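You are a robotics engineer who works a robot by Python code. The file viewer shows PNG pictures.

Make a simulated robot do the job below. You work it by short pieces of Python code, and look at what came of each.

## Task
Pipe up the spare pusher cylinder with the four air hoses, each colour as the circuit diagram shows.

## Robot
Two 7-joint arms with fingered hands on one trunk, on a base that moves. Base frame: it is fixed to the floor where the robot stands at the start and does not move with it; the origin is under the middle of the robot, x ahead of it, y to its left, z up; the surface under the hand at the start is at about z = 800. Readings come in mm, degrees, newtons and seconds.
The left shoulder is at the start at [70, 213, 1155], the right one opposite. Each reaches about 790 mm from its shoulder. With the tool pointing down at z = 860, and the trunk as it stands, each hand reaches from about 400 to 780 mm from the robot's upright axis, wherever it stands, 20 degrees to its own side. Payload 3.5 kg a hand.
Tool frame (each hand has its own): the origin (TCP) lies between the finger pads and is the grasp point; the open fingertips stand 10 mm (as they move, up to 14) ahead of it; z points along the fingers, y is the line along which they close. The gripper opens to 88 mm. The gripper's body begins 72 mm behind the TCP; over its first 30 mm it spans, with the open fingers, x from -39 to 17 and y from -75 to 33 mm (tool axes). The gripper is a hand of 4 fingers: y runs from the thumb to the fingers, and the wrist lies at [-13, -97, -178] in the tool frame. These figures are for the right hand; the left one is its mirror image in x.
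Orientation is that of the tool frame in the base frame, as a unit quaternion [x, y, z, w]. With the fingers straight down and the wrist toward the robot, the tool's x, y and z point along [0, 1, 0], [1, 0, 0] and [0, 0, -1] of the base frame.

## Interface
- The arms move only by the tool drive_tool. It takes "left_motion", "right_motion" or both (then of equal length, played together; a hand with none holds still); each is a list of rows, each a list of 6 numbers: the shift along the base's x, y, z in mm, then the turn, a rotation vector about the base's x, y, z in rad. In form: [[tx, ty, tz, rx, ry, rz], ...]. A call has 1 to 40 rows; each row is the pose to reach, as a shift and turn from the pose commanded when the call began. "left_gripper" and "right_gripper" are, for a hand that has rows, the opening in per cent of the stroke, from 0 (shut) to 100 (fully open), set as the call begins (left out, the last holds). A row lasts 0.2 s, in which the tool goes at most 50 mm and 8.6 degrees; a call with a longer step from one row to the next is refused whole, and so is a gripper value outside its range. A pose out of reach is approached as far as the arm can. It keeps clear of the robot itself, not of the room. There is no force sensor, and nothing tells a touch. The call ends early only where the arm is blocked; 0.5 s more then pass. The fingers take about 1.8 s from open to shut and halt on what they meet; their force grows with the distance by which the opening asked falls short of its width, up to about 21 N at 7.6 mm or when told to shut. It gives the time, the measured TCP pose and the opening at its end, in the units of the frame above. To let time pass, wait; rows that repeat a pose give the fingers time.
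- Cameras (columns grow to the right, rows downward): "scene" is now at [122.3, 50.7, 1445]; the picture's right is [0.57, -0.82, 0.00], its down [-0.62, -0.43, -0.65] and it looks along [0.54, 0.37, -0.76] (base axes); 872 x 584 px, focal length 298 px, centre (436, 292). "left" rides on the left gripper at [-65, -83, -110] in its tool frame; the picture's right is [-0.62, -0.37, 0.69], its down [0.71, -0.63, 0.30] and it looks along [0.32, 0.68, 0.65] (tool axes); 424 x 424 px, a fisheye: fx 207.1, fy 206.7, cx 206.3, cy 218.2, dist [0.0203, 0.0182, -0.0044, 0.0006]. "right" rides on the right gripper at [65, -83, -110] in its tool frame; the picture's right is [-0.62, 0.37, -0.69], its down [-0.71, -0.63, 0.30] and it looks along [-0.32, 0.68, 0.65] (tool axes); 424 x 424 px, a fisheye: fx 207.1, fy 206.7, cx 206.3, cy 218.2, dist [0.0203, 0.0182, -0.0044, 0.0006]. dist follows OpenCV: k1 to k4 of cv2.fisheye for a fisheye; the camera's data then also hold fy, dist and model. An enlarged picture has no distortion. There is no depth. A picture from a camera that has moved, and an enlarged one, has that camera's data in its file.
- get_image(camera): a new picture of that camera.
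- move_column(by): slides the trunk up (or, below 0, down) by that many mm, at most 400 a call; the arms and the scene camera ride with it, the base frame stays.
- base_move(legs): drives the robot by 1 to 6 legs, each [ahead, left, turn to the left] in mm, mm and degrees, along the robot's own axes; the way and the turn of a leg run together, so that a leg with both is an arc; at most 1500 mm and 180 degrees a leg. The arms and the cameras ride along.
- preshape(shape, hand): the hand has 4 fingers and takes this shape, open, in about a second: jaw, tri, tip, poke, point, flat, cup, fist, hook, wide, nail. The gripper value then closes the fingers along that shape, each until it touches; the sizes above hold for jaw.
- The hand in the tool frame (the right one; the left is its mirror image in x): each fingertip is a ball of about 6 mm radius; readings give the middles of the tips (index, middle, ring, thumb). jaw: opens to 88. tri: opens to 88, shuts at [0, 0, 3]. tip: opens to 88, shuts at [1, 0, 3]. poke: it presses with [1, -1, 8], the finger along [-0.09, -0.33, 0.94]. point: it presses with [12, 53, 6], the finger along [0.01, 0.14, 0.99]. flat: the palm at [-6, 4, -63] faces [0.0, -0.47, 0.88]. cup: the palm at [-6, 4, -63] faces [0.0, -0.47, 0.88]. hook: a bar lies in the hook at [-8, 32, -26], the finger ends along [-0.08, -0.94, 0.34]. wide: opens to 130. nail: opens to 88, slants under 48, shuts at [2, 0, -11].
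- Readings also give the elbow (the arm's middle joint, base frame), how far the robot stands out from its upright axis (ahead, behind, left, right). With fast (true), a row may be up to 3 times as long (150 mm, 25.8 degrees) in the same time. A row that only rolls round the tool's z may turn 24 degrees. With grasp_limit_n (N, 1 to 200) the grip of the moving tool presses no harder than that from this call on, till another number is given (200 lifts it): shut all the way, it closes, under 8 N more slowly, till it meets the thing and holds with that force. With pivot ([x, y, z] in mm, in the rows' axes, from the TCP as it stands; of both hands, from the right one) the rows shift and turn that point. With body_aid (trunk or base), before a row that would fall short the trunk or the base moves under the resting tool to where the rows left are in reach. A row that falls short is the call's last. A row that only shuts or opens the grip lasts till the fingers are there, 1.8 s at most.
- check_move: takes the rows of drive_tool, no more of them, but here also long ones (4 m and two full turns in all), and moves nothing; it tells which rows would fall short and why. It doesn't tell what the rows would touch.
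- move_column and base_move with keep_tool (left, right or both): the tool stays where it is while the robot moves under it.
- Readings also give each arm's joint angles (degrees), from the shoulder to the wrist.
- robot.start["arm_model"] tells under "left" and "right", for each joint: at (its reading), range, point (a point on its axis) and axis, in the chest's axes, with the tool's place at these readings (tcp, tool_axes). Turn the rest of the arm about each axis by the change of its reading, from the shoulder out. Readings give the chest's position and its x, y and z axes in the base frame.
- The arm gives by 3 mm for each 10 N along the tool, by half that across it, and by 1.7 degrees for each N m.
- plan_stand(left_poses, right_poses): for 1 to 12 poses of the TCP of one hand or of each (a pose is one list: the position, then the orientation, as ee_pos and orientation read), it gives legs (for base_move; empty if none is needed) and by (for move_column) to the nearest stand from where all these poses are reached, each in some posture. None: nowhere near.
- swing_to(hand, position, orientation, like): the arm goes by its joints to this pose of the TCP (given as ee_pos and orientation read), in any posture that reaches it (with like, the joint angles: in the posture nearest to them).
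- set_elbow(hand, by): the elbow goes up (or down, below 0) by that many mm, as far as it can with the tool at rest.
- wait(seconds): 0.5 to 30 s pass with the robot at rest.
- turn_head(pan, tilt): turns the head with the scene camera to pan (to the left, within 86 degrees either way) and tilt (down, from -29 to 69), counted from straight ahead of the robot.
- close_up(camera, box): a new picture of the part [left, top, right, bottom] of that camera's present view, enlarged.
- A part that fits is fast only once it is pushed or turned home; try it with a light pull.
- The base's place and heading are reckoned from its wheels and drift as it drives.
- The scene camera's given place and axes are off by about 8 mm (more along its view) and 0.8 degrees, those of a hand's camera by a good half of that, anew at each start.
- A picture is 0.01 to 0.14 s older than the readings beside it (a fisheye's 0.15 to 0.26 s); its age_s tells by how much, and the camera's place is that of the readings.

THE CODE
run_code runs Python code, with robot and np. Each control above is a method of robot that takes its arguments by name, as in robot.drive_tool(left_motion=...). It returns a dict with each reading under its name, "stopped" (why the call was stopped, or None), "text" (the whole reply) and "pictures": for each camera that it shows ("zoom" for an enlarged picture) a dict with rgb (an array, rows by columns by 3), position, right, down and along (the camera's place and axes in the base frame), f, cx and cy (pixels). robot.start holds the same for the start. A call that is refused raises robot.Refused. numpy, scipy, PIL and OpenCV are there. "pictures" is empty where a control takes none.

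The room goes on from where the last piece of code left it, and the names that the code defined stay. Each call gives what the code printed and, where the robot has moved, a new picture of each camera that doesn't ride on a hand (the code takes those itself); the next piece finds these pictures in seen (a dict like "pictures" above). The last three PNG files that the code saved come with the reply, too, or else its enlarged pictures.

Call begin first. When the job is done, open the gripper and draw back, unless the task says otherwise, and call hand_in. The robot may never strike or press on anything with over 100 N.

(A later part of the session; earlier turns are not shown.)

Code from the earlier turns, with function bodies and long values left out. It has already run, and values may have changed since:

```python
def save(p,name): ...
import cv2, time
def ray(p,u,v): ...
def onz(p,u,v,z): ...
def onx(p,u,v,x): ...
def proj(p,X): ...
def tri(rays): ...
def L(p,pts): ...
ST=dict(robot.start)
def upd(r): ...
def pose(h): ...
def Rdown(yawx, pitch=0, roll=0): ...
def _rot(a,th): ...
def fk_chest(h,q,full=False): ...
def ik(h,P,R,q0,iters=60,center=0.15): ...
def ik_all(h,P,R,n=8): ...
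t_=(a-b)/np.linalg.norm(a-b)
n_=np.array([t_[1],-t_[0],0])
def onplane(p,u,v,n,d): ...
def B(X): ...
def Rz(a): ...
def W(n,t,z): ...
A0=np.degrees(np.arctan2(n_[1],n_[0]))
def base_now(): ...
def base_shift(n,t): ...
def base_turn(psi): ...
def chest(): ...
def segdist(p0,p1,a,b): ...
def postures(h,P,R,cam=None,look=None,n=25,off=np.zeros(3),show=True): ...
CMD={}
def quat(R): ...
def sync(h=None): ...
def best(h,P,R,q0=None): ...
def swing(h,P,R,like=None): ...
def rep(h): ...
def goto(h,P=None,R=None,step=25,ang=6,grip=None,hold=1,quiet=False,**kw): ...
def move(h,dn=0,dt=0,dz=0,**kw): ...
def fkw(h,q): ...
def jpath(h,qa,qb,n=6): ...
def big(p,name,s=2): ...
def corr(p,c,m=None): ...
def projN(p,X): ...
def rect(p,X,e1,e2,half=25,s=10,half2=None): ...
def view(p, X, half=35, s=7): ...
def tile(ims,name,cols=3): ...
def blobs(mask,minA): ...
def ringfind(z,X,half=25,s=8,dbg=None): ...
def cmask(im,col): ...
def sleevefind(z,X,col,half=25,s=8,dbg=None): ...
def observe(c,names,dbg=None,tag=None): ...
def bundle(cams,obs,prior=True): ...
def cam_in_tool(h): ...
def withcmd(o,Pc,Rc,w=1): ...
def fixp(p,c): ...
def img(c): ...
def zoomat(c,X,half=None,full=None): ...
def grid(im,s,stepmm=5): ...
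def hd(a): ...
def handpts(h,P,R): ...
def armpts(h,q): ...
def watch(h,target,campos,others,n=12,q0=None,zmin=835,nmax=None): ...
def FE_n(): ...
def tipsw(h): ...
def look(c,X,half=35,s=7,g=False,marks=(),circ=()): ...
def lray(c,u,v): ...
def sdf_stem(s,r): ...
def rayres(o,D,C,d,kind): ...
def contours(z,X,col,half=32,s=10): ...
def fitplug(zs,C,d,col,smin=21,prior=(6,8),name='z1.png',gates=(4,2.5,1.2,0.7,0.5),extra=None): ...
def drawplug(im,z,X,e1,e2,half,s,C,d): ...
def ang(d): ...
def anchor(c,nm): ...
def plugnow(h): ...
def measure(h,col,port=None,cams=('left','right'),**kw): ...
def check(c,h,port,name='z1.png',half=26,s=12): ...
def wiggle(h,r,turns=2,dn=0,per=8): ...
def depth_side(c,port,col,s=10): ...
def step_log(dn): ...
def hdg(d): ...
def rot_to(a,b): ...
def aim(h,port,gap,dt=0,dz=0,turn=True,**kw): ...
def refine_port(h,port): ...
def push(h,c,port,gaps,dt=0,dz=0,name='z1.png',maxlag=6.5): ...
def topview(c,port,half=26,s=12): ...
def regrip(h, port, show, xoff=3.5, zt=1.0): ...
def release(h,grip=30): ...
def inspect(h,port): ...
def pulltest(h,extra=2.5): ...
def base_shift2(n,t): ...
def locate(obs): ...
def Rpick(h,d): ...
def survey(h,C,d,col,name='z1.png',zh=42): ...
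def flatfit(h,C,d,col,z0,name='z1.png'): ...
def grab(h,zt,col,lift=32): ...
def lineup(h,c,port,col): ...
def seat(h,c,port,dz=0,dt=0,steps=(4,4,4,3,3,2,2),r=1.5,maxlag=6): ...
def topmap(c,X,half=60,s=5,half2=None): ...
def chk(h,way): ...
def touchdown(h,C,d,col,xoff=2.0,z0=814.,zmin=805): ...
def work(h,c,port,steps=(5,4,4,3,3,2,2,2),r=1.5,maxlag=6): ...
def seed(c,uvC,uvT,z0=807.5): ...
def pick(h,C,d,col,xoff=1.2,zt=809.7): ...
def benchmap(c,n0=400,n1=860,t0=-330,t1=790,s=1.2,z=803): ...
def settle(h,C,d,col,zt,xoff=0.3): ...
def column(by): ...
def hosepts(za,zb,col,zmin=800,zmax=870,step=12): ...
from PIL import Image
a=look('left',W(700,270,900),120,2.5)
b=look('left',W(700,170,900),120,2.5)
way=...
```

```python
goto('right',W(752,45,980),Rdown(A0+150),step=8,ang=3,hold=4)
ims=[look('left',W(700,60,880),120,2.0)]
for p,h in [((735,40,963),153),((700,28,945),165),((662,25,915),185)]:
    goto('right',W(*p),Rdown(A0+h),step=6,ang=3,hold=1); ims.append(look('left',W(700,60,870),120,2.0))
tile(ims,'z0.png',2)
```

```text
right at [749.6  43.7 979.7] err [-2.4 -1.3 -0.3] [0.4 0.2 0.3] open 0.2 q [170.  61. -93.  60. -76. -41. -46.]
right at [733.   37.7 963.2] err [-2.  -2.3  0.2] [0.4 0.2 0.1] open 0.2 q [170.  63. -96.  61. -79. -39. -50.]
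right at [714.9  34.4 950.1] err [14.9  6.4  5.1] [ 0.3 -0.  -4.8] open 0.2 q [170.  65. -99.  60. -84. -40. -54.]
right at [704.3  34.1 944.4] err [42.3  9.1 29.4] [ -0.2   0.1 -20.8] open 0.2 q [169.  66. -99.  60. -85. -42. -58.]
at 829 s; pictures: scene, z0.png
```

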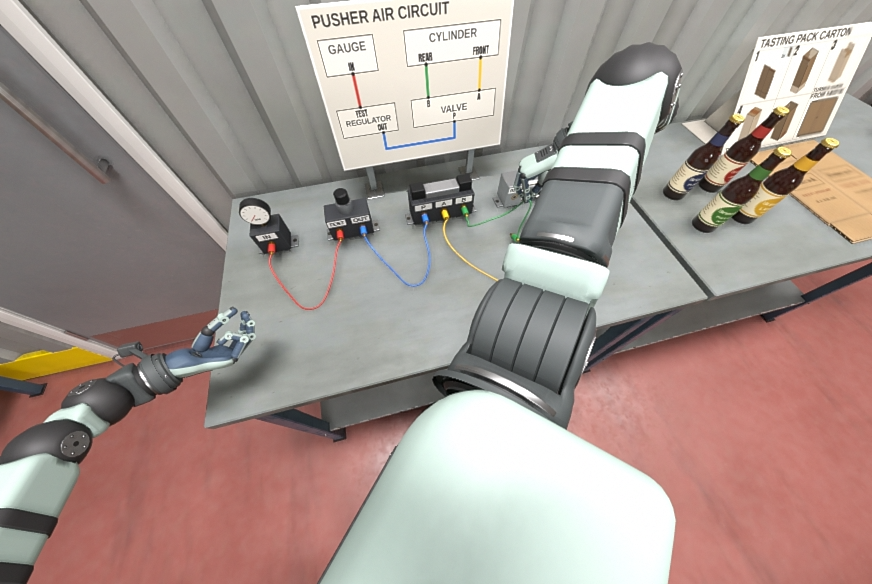

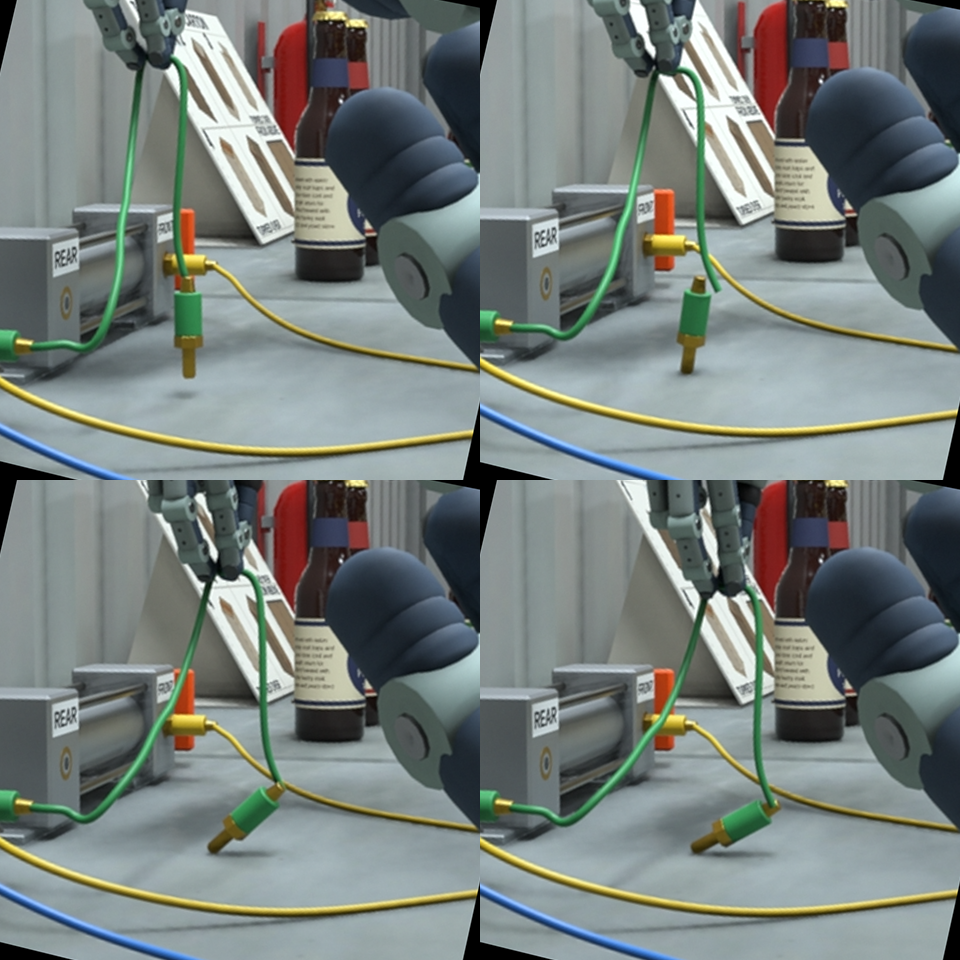

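```python
sync('right'); rep('right')
way=[(W(680,38,925),Rdown(A0+150)),(W(650,45,885),Rdown(A0+155)),(W(620,65,845),Rdown(A0+165)),(W(605,80,815),Rdown(A0+175))]
chk('right',way)
ims=[]
for P,R in way[:3]:
    goto('right',P,R,step=6,ang=3,hold=2); ims.append(look('left',W(690,60,850),110,2.2))
    if np.linalg.norm(pose('right')[0]-P)>8: break
tile(ims,'z0.png',3)
Image.fromarray(benchmap('right',520,860,-120,260,1.6,806)).save('z1.png')
```

```text
right at [704.3  34.1 944.4] err [0. 0. 0.] [0. 0. 0.] open 0.2 q [169.  66. -99.  60. -85. -42. -58.]
every row is in reach
right at [680.8  39.2 925. ] err [0.8 1.2 0. ] [-0.4 -0.2  0.2] open 0.2 q [ 160.   59. -100.   82.  -79.  -26.  -66.]
right at [650.2  45.9 884.8] err [ 0.2  0.9 -0.2] [0.1 0.1 0.4] open 0.2 q [156.  63. -98.  85. -78. -25. -76.]
right at [620.8  65.5 843.8] err [ 0.8  0.5 -1.2] [ 0.1 -0.   0.4] open 0.2 q [149.  66. -92.  90. -75. -27. -91.]
at 837 s; pictures: scene, z0.png, z1.png
```

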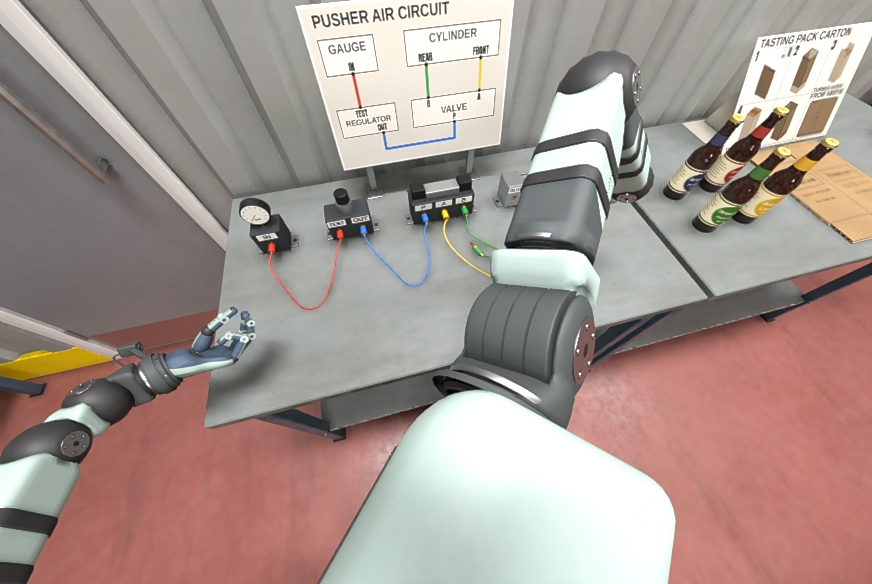

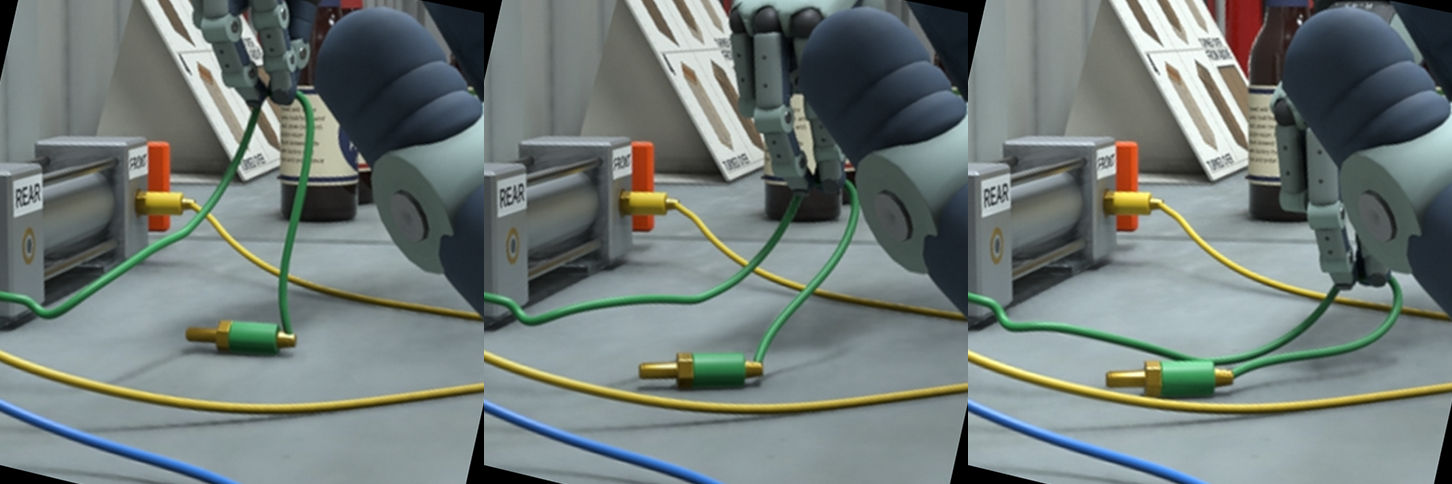

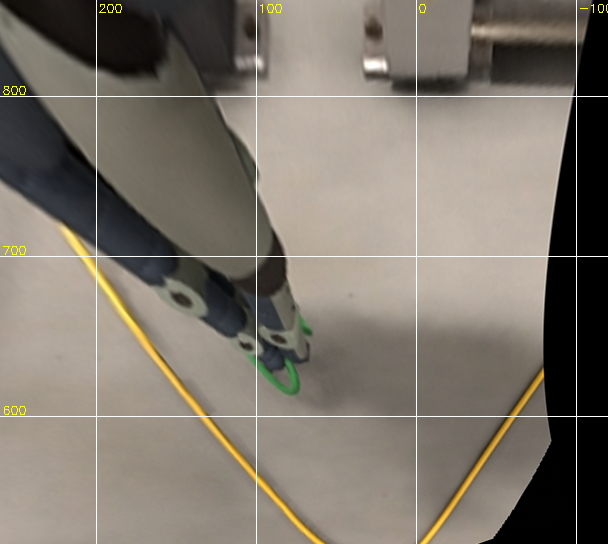

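```python
z=zoomat('scene',W(690,130,806),140)
im=rect(z,W(690,130,806),-t_,-n_,130,3.0,130); Image.fromarray(im).save('z0.png')
Image.fromarray(look('left',W(690,140,820),90,5)).save('z1.png')
```

```text
at 837 s; pictures: z0.png, z1.png
```

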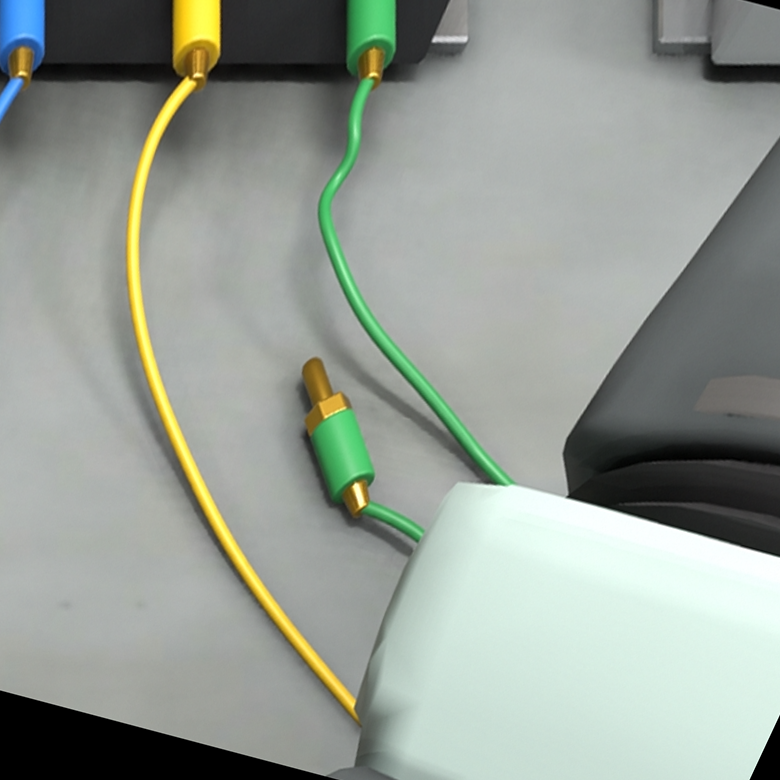

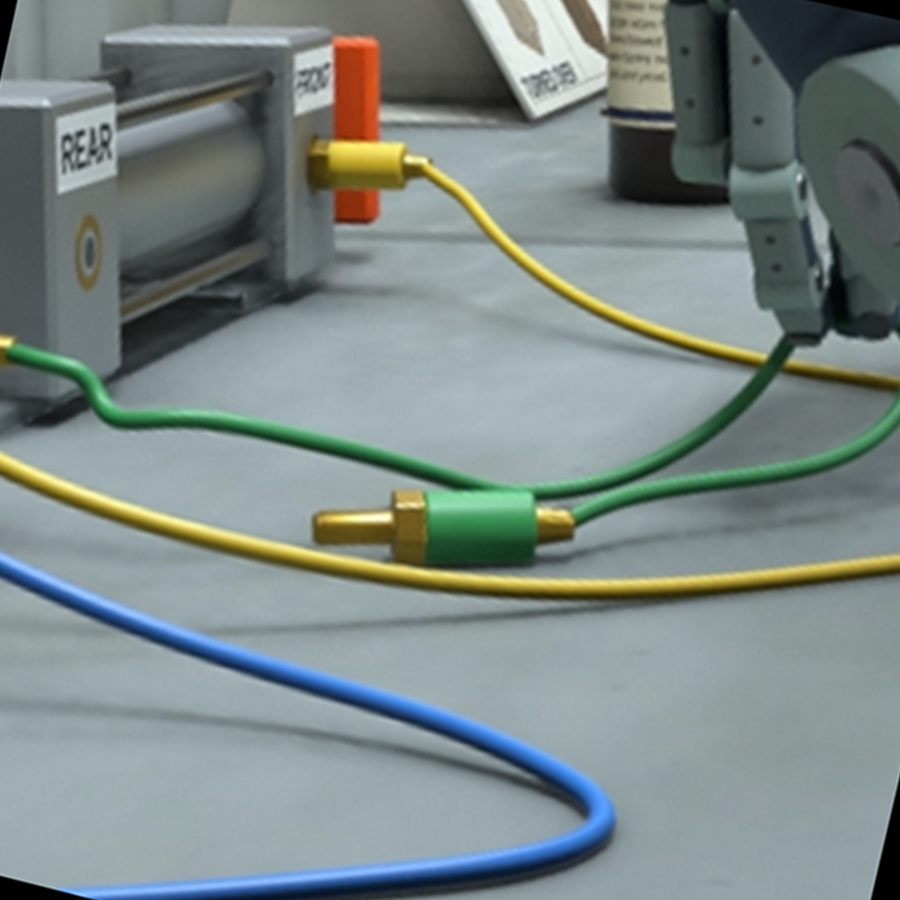

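```python
def base_keep(n,t,keep):
    x0,y0,h0=ST['robot x, y, heading']; d=Rz(-h0)@(W(n,t,0)-np.array([x0,y0,0]))
    r=upd(robot.base_move(legs=[[float(d[0]),float(d[1]),0]],keep_tool=keep)); print(r.get('stopped'))
    sync(); rep('right'); rep('left'); print(base_now())
base_keep(122,215,'right')
Image.fromarray(look('left',W(690,100,840),120,4)).save('z1.png')
```

```text
None
right at [621.9  62.8 845. ] err [0. 0. 0.] [0. 0. 0.] open 0.2 q [143.  49. -68. 117. -57. -13. -97.]
left at [554.8 502.2 956. ] err [0. 0. 0.] [0. 0. 0.] open 6.1 q [ 78.  19.  80.  67.  14. -56.  92.]
(array([120.04, 213.77]), np.float64(45.17579715878168))
at 840 s; pictures: scene, z1.png
```

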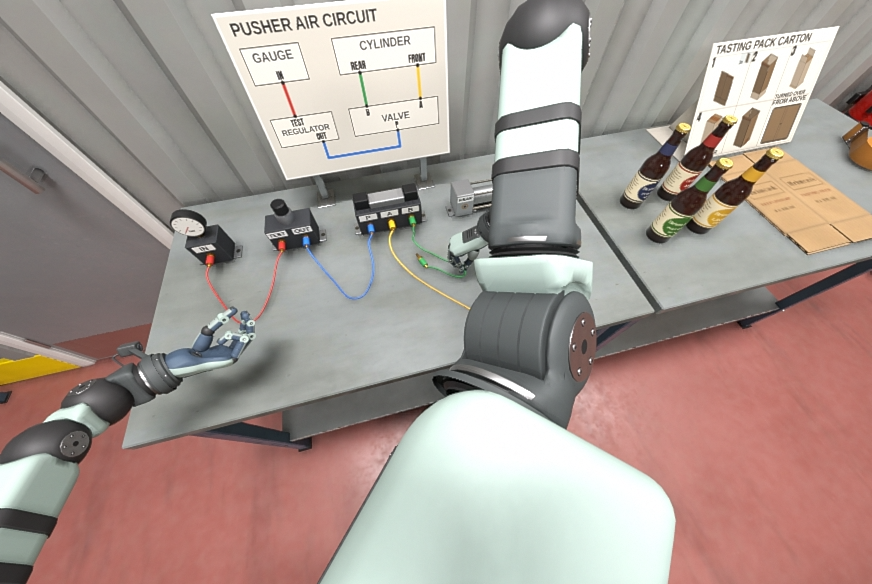

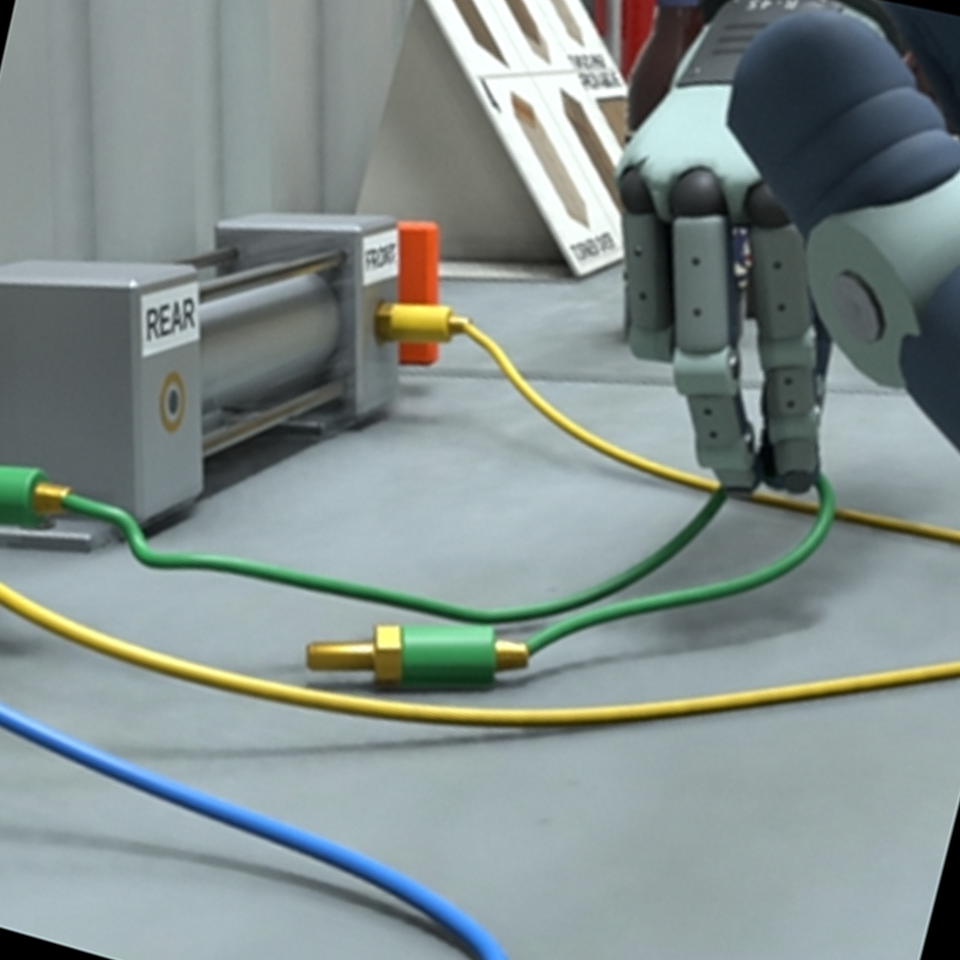

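```python
pts=[(650,90,900),(680,100,975),(735,10,975),(722,5,962),(690,8,945),(655,30,905),(625,60,850),(620,70,815)]
def tryway(way,h='right'):
    P0,R0=CMD[h]; rows=[]; Pp,Rp=P0,R0
    for P,R in way:
        w=cv2.Rodrigues(R@Rp.T)[0].ravel()
        for k in (1/3,2/3,1):
            Pk=Pp+(P-Pp)*k; Rk=cv2.Rodrigues(w*k)[0]@Rp
            rows.append([float(x) for x in np.r_[Pk-P0,cv2.Rodrigues(Rk@R0.T)[0].ravel()]])
        Pp,Rp=P,R
    print(robot.check_move(**{h+'_motion':rows})['text'].split('\n')[0][:400])
for hs in ([175,190,220,225,235,245,250,250],[170,175,190,195,205,220,235,240],[165,165,170,180,195,215,230,235]):
    tryway([(W(*p),Rdown(A0+h)) for p,h in zip(pts,hs)])
```

```text
every row is in reach
every row is in reach
every row is in reach
at 840 s; pictures: scene
```

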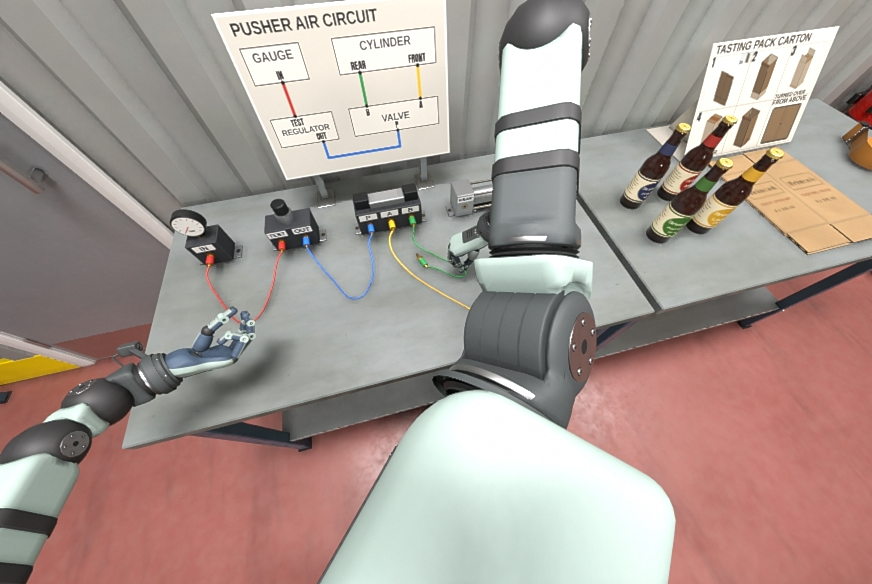

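```python
def gg(P,R,step=7,ang=3,hold=1):
    goto('right',P,R,step=step,ang=ang,hold=hold)
    if np.linalg.norm(pose('right')[0]-P)>6: sync('right'); return False
    return True
ims=[]
for p,h in [((650,90,900),175),((680,100,978),190),((735,15,978),215)]:
    ok=gg(W(*p),Rdown(A0+h),hold=2); ims.append(look('left',W(700,60,880),120,2.0))
    if not ok: break
tile(ims,'z0.png',3)
```

```text
right at [648.2  90.9 900.1] err [-1.8  0.9  0.1] [-0.   0.1  0. ] open 0.2 q [146.  39. -67. 114. -58. -23. -91.]
right at [679.4 102.5 977.9] err [-0.6  2.5 -0.1] [ 0.  -0.1  0. ] open 0.2 q [152.  34. -66. 101. -64. -43. -84.]
right at [734.3  16.6 979.9] err [-0.7  1.6  1.9] [-0.   0.1 -0.4] open 0.2 q [158.  62. -50.  61. -66. -85. -83.]
at 850 s; pictures: scene, z0.png
```

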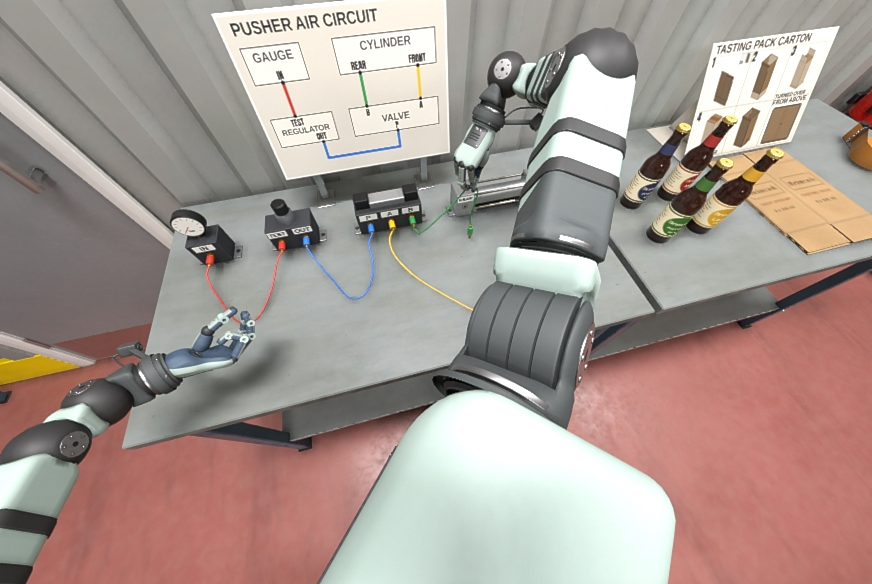

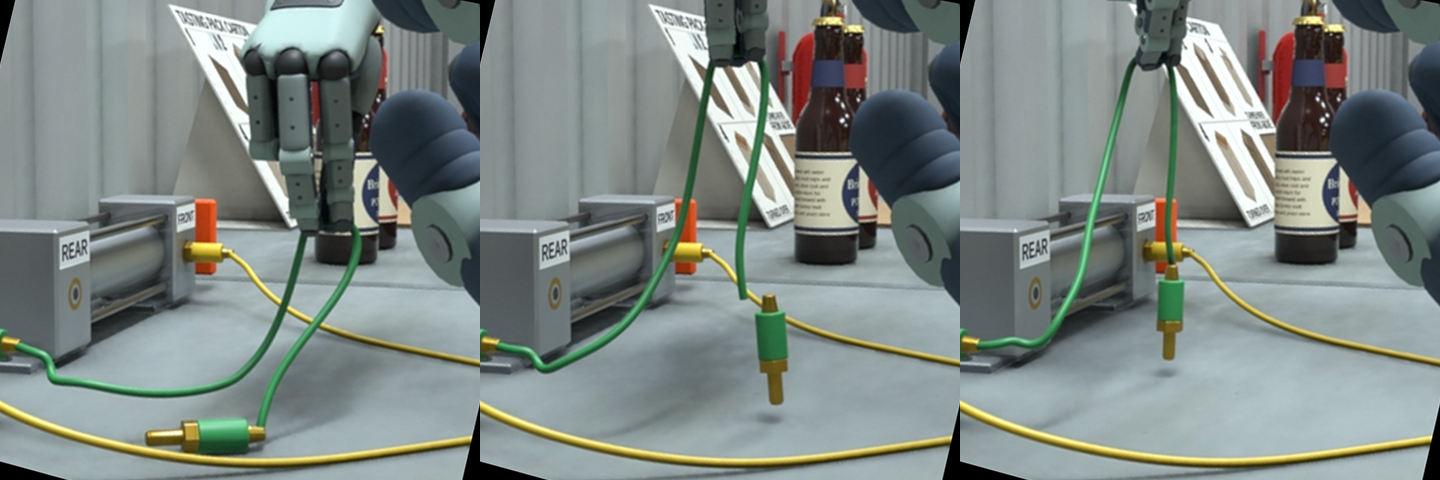

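```python
ims=[]
for p,h in [((724,10,963),220),((700,5,948),228),((665,20,915),238),((635,55,865),245),((625,72,825),250)]:
    ok=gg(W(*p),Rdown(A0+h),step=6,hold=1); ims.append(look('left',W(690,20,860),120,2.0))
    if not ok: break
tile(ims,'z0.png',3)
z=zoomat('scene',W(680,40,806),170); Image.fromarray(rect(z,W(680,40,806),-t_,-n_,170,2.4,150)).save('z1.png')
```

```text
right at [723.8  12.1 963.3] err [-0.2  2.1  0.3] [ 0.   0.  -0.1] open 0.2 q [154.  62. -51.  61. -70. -84. -87.]
right at [699.1   6.9 946.8] err [-0.9  1.9 -1.2] [-0.1  0.2 -0.4] open 0.2 q [ 149.   57.  -57.   69.  -70.  -78. -100.]
right at [663.1  21.3 915.6] err [-1.9  1.3  0.6] [ 0.1  0.2 -0.2] open 0.2 q [ 135.   45.  -61.   82.  -68.  -65. -120.]
right at [634.6  57.5 864. ] err [-0.4  2.5 -1. ] [ 0.2 -0.1 -0.3] open 0.2 q [ 120.   36.  -57.   92.  -67.  -52. -133.]
right at [624.   73.6 825.5] err [-1.   1.6  0.5] [ 0.2  0.3 -0.3] open 0.2 q [ 112.   34.  -51.   92.  -64.  -47. -137.]
at 862 s; pictures: scene, z0.png, z1.png
```

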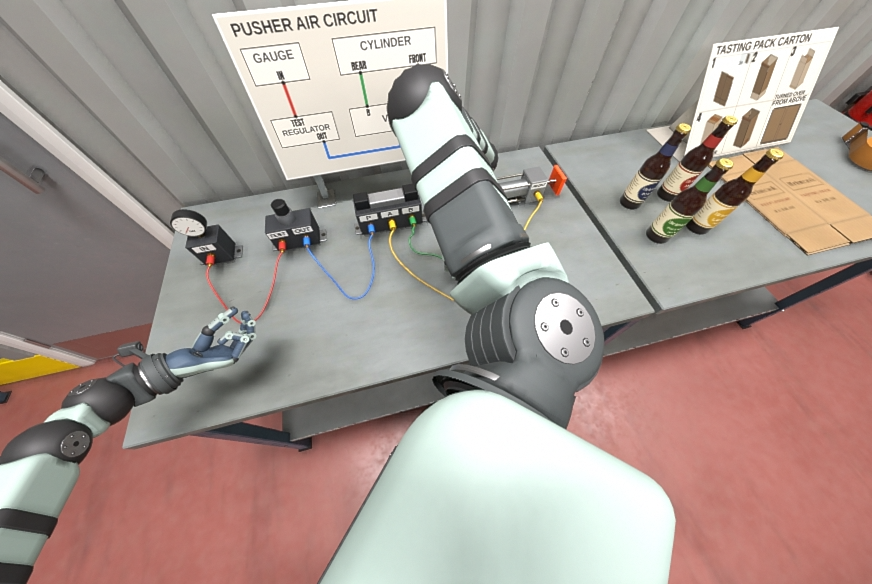

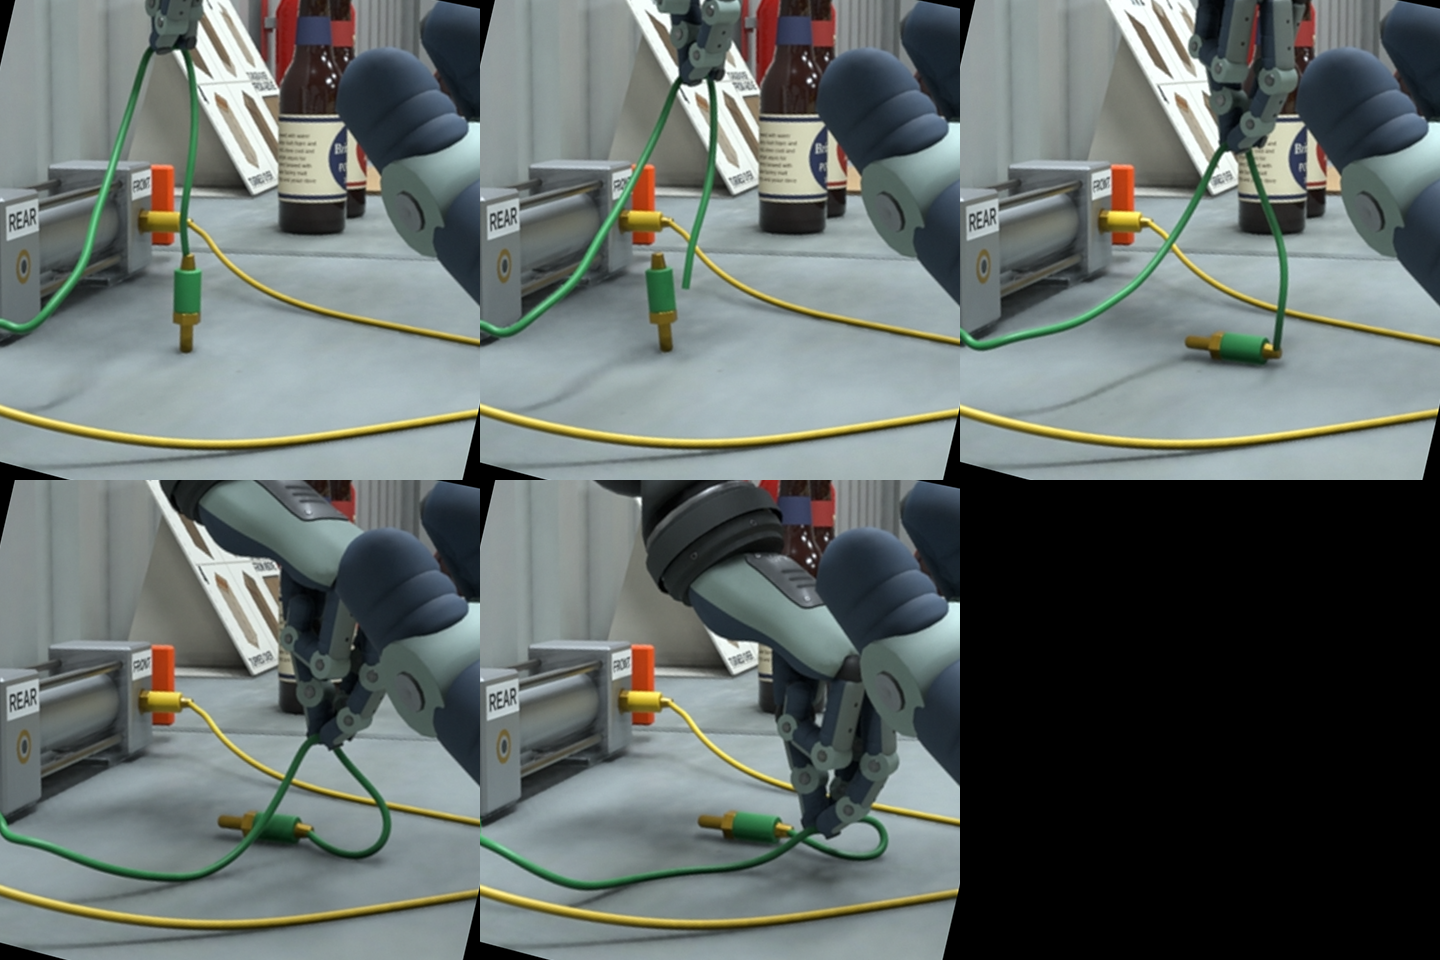

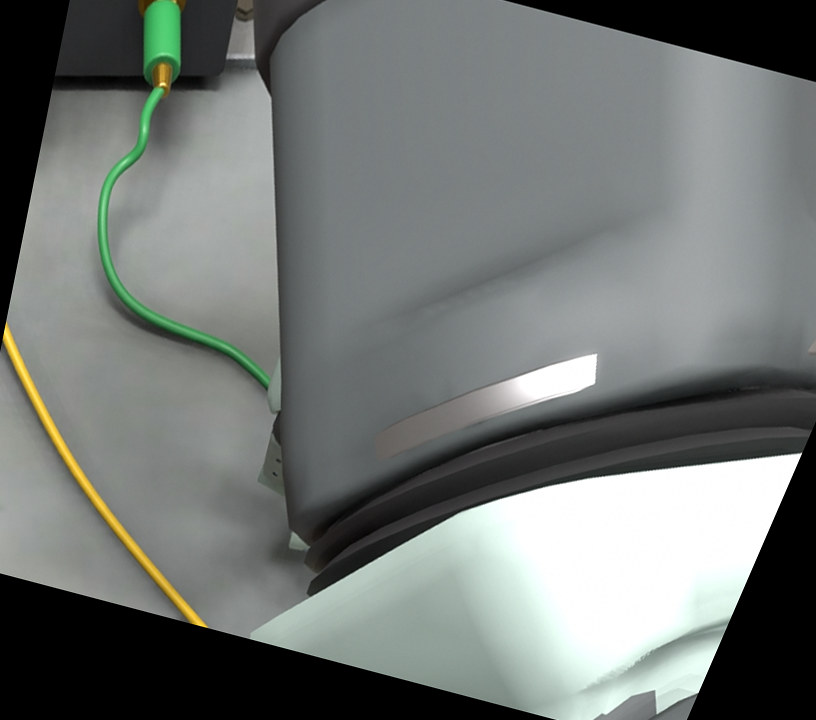

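```python
Image.fromarray(benchmap('right',520,860,-160,220,1.8,806)).save('z1.png')
big(img('right'),'z0.png')
```

```text
at 862 s; pictures: z1.png, z0.png
```

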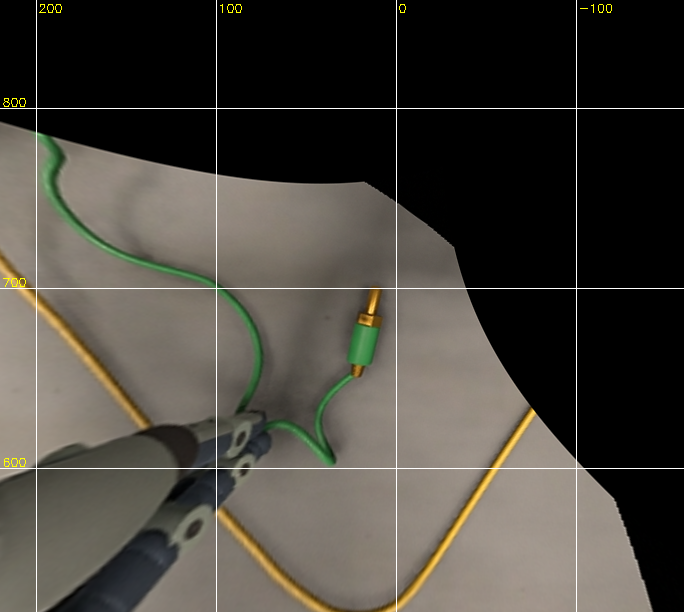

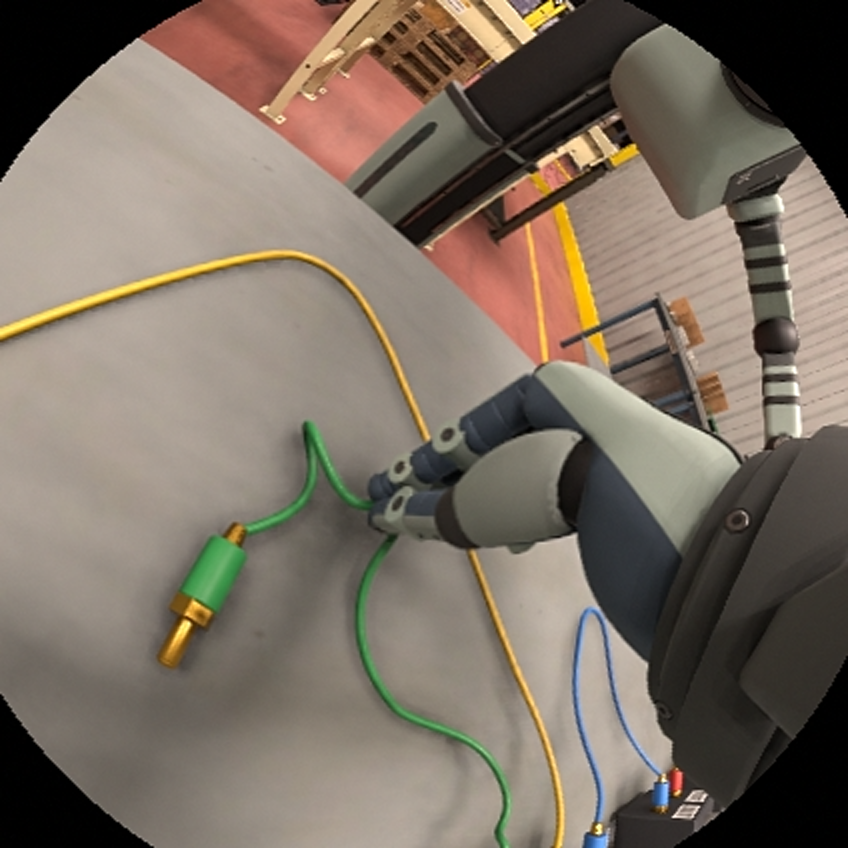

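```python
gg(W(612,76,814),Rdown(A0+248),step=4,hold=2)
goto('right',grip=8,hold=4,quiet=True); goto('right',grip=18,hold=4)
a=look('right',W(650,40,806),70,3.5)
move('right',dz=45,step=6,hold=3)
b=look('right',W(650,40,806),70,3.5); tile([a,b],'z0.png')
Image.fromarray(benchmap('right',520,860,-160,220,1.8,806)).save('z1.png')
```

```text
right at [610.8  77.1 813.7] err [-1.2  1.1 -0.3] [-0.1  0.3 -0. ] open 0.2 q [ 110.   33.  -51.   95.  -63.  -44. -138.]
right at [611.1  77.3 813.8] err [-0.9  1.3 -0.2] [-0.1  0.3  0. ] open 16.2 q [ 110.   33.  -51.   95.  -63.  -44. -138.]
right at [611.1  76.9 858.2] err [-0.9  0.9 -0.8] [0.1 0.2 0. ] open 16.4 q [ 117.   29.  -57.   99.  -66.  -47. -138.]
at 869 s; pictures: scene, z0.png, z1.png
```

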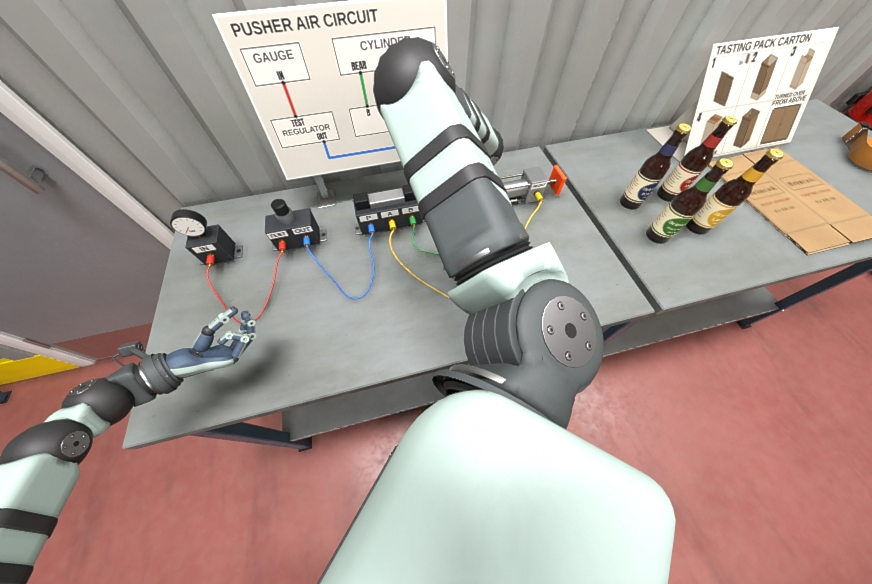

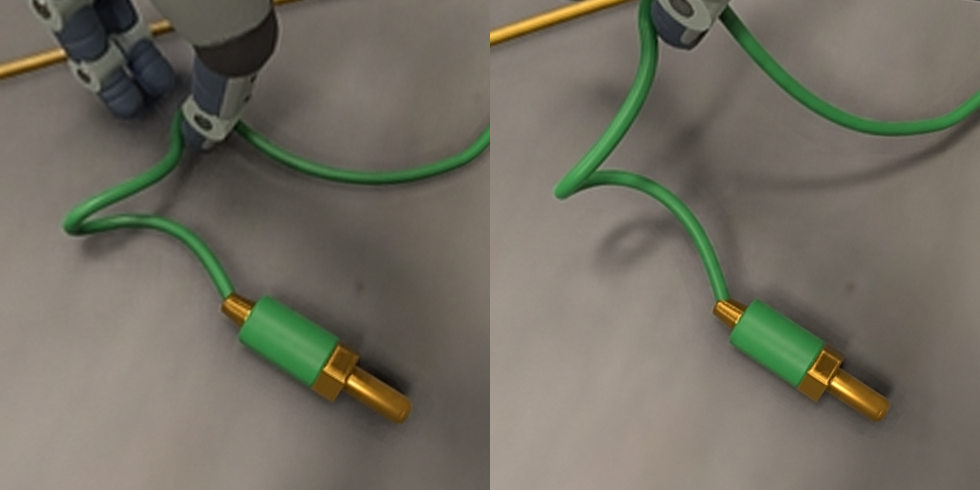

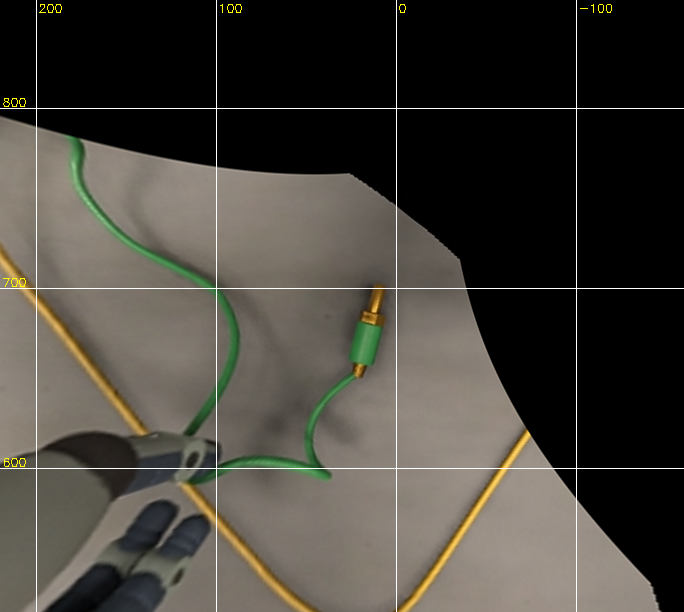

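```python
a=look('left',pose('right')[0],50,4.8)
move('right',dz=-38,step=6,hold=1)
P,R=CMD['right']
goto('right',P-14*R[:,1],grip=45,step=3,hold=4)
b=look('left',pose('right')[0],50,4.8); c=look('right',pose('right')[0],50,4.8)
tile([a,b,c],'z0.png',3)
```

```text
right at [609.5  77.2 820.3] err [-2.5  1.2 -0.7] [-0.1  0.3 -0. ] open 16.4 q [ 111.   32.  -52.   96.  -64.  -44. -138.]
right at [624.1  72.  821.7] err [-0.9  1.2  0.7] [ 0.1  0.2 -0. ] open 38.7 q [ 112.   34.  -51.   91.  -64.  -47. -136.]
at 873 s; pictures: scene, z0.png
```

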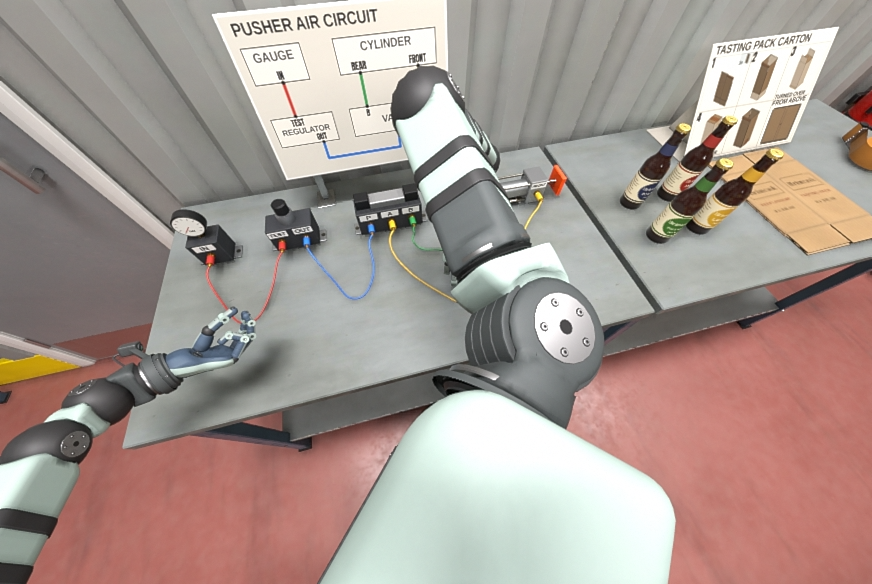

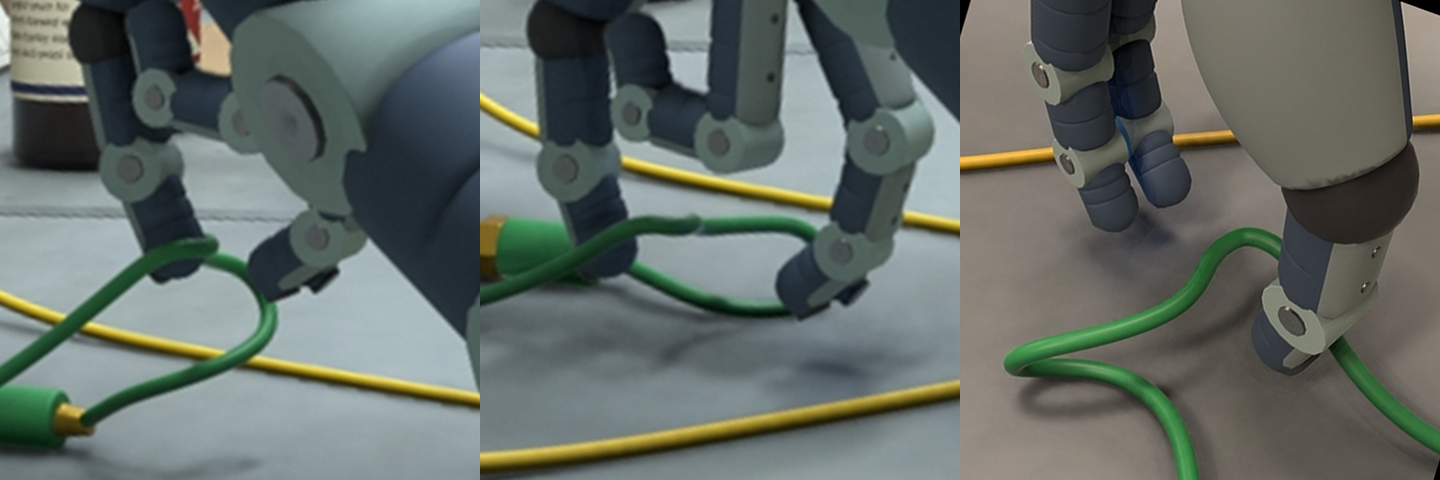

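```python
P,R=CMD['right']
goto('right',P+4*R[:,0]-3*R[:,1]+[0,0,15],step=4,hold=0,quiet=True)
move('right',dz=45,step=8,hold=3)
b=look('left',W(640,60,830),70,4.2); c=look('right',W(640,60,810),70,4.2)
tile([b,c],'z0.png',2)
Image.fromarray(benchmap('right',520,860,-160,220,1.8,806)).save('z1.png')
```

```text
right at [624.8  66.3 880.8] err [-1.5  0.3 -0.2] [-0.1  0.3  0. ] open 38.7 q [ 121.   31.  -59.   96.  -68.  -52. -135.]
at 876 s; pictures: scene, z0.png, z1.png
```

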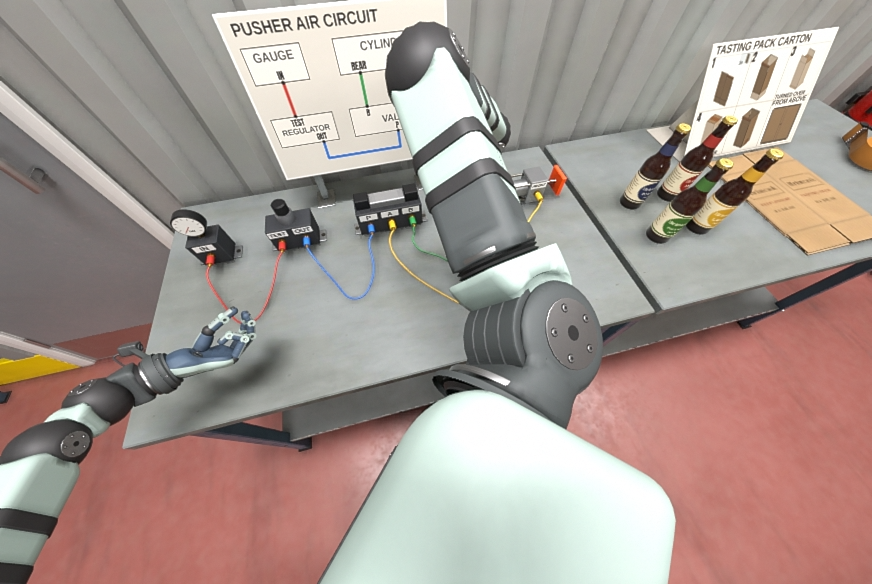

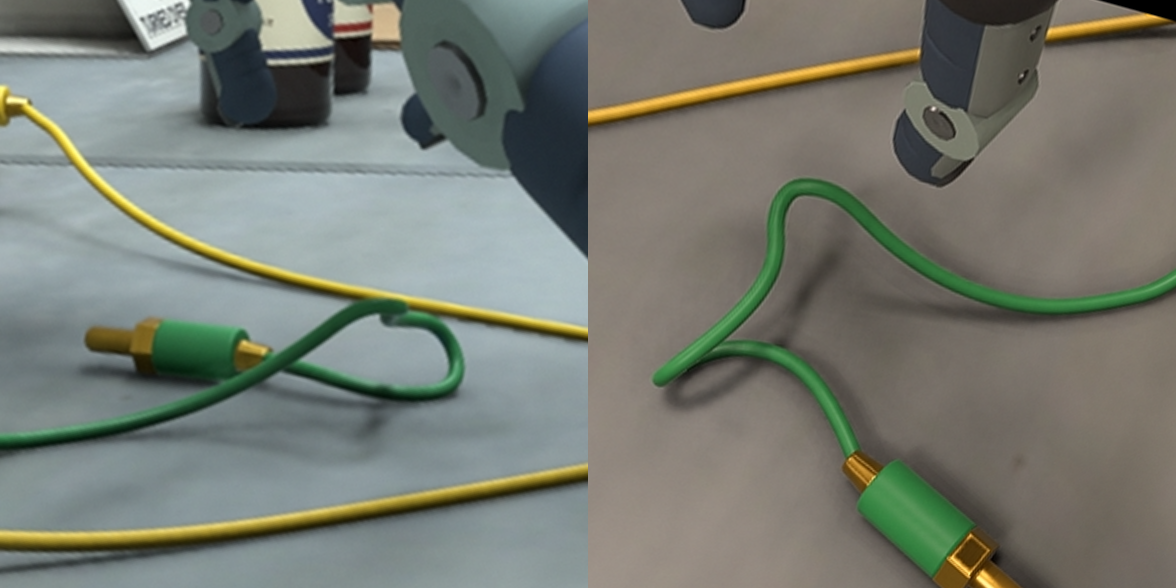

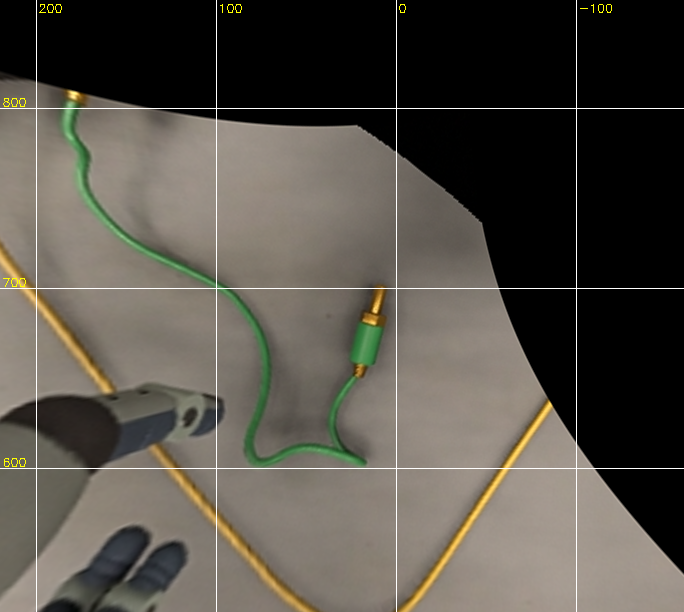

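```python
way=[(W(650,50,890),Rdown(A0+180)),(W(670,30,890),Rdown(A0+110)),(W(680,17,890),Rdown(A0+45)),(W(668,17,870),Rdown(A0-15)),(W(668,17,808),Rdown(A0-15)),(W(712,-8,840),Rdown(A0)),(W(805,-8,840),Rdown(A0))]
tryway(way)
for P,R in way[:3]:
    if not gg(P,R,step=20,ang=6,hold=1): break
```

```text
right hand would fall short: row 8, 9, 10, 11, 12, 13, 14, 15, 16, 17, 18, 19, 20, 21 (row 8: joint 5, 7 at its end (1 is at the shoulder); short by 2.0 mm and 125.0 degrees; another posture of the arm reaches the last pose; with body_aid the robot looks for a place from which the rows are in reach)
right at [648.7  52.  889.2] err [-1.3  2.  -0.8] [-0.   0.2 -0. ] open 38.7 q [146.  45. -70. 106. -61. -30. -95.]
right at [669.5  31.6 889.2] err [-0.5  1.6 -0.8] [-0.   0.2 -0. ] open 38.7 q [149.  38. -74. 129. -49.  18. -51.]
right at [678.2  18.9 890.2] err [-1.8  1.9  0.2] [-0.  -0.2 -0.4] open 38.7 q [129.  11. -50. 132.  -2.  20.  55.]
at 884 s; pictures: scene
```

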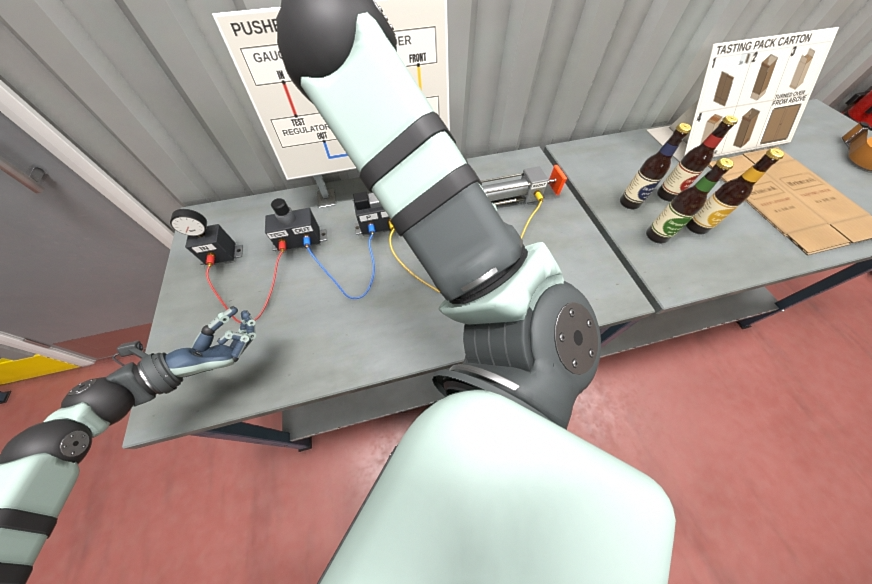

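```python
tryway(way[3:])
gg(W(668,17,870),Rdown(A0-15),step=15,ang=6,hold=2)
goto('right',grip=30,hold=3,grasp_limit_n=200)
Xg=W(668,17,807.5)
Image.fromarray(look('right',Xg+10*hd(A0-15),45,8,marks=[Xg])).save('z0.png')
print(ST['right_elbow'])
```

```text
every row is in reach
right at [667.2  19.  869. ] err [-0.8  2.  -1. ] [ 0.   0.3 -0.2] open 38.7 q [124.  13. -41. 113.   8. -29. 109.]
right at [667.4  19.  868.7] err [-0.6  2.  -1.3] [ 0.   0.3 -0.1] open 27.3 q [124.  13. -41. 113.   8. -29. 109.]
[507.3, 319.3, 1292.1]
at 888 s; pictures: scene, z0.png
```

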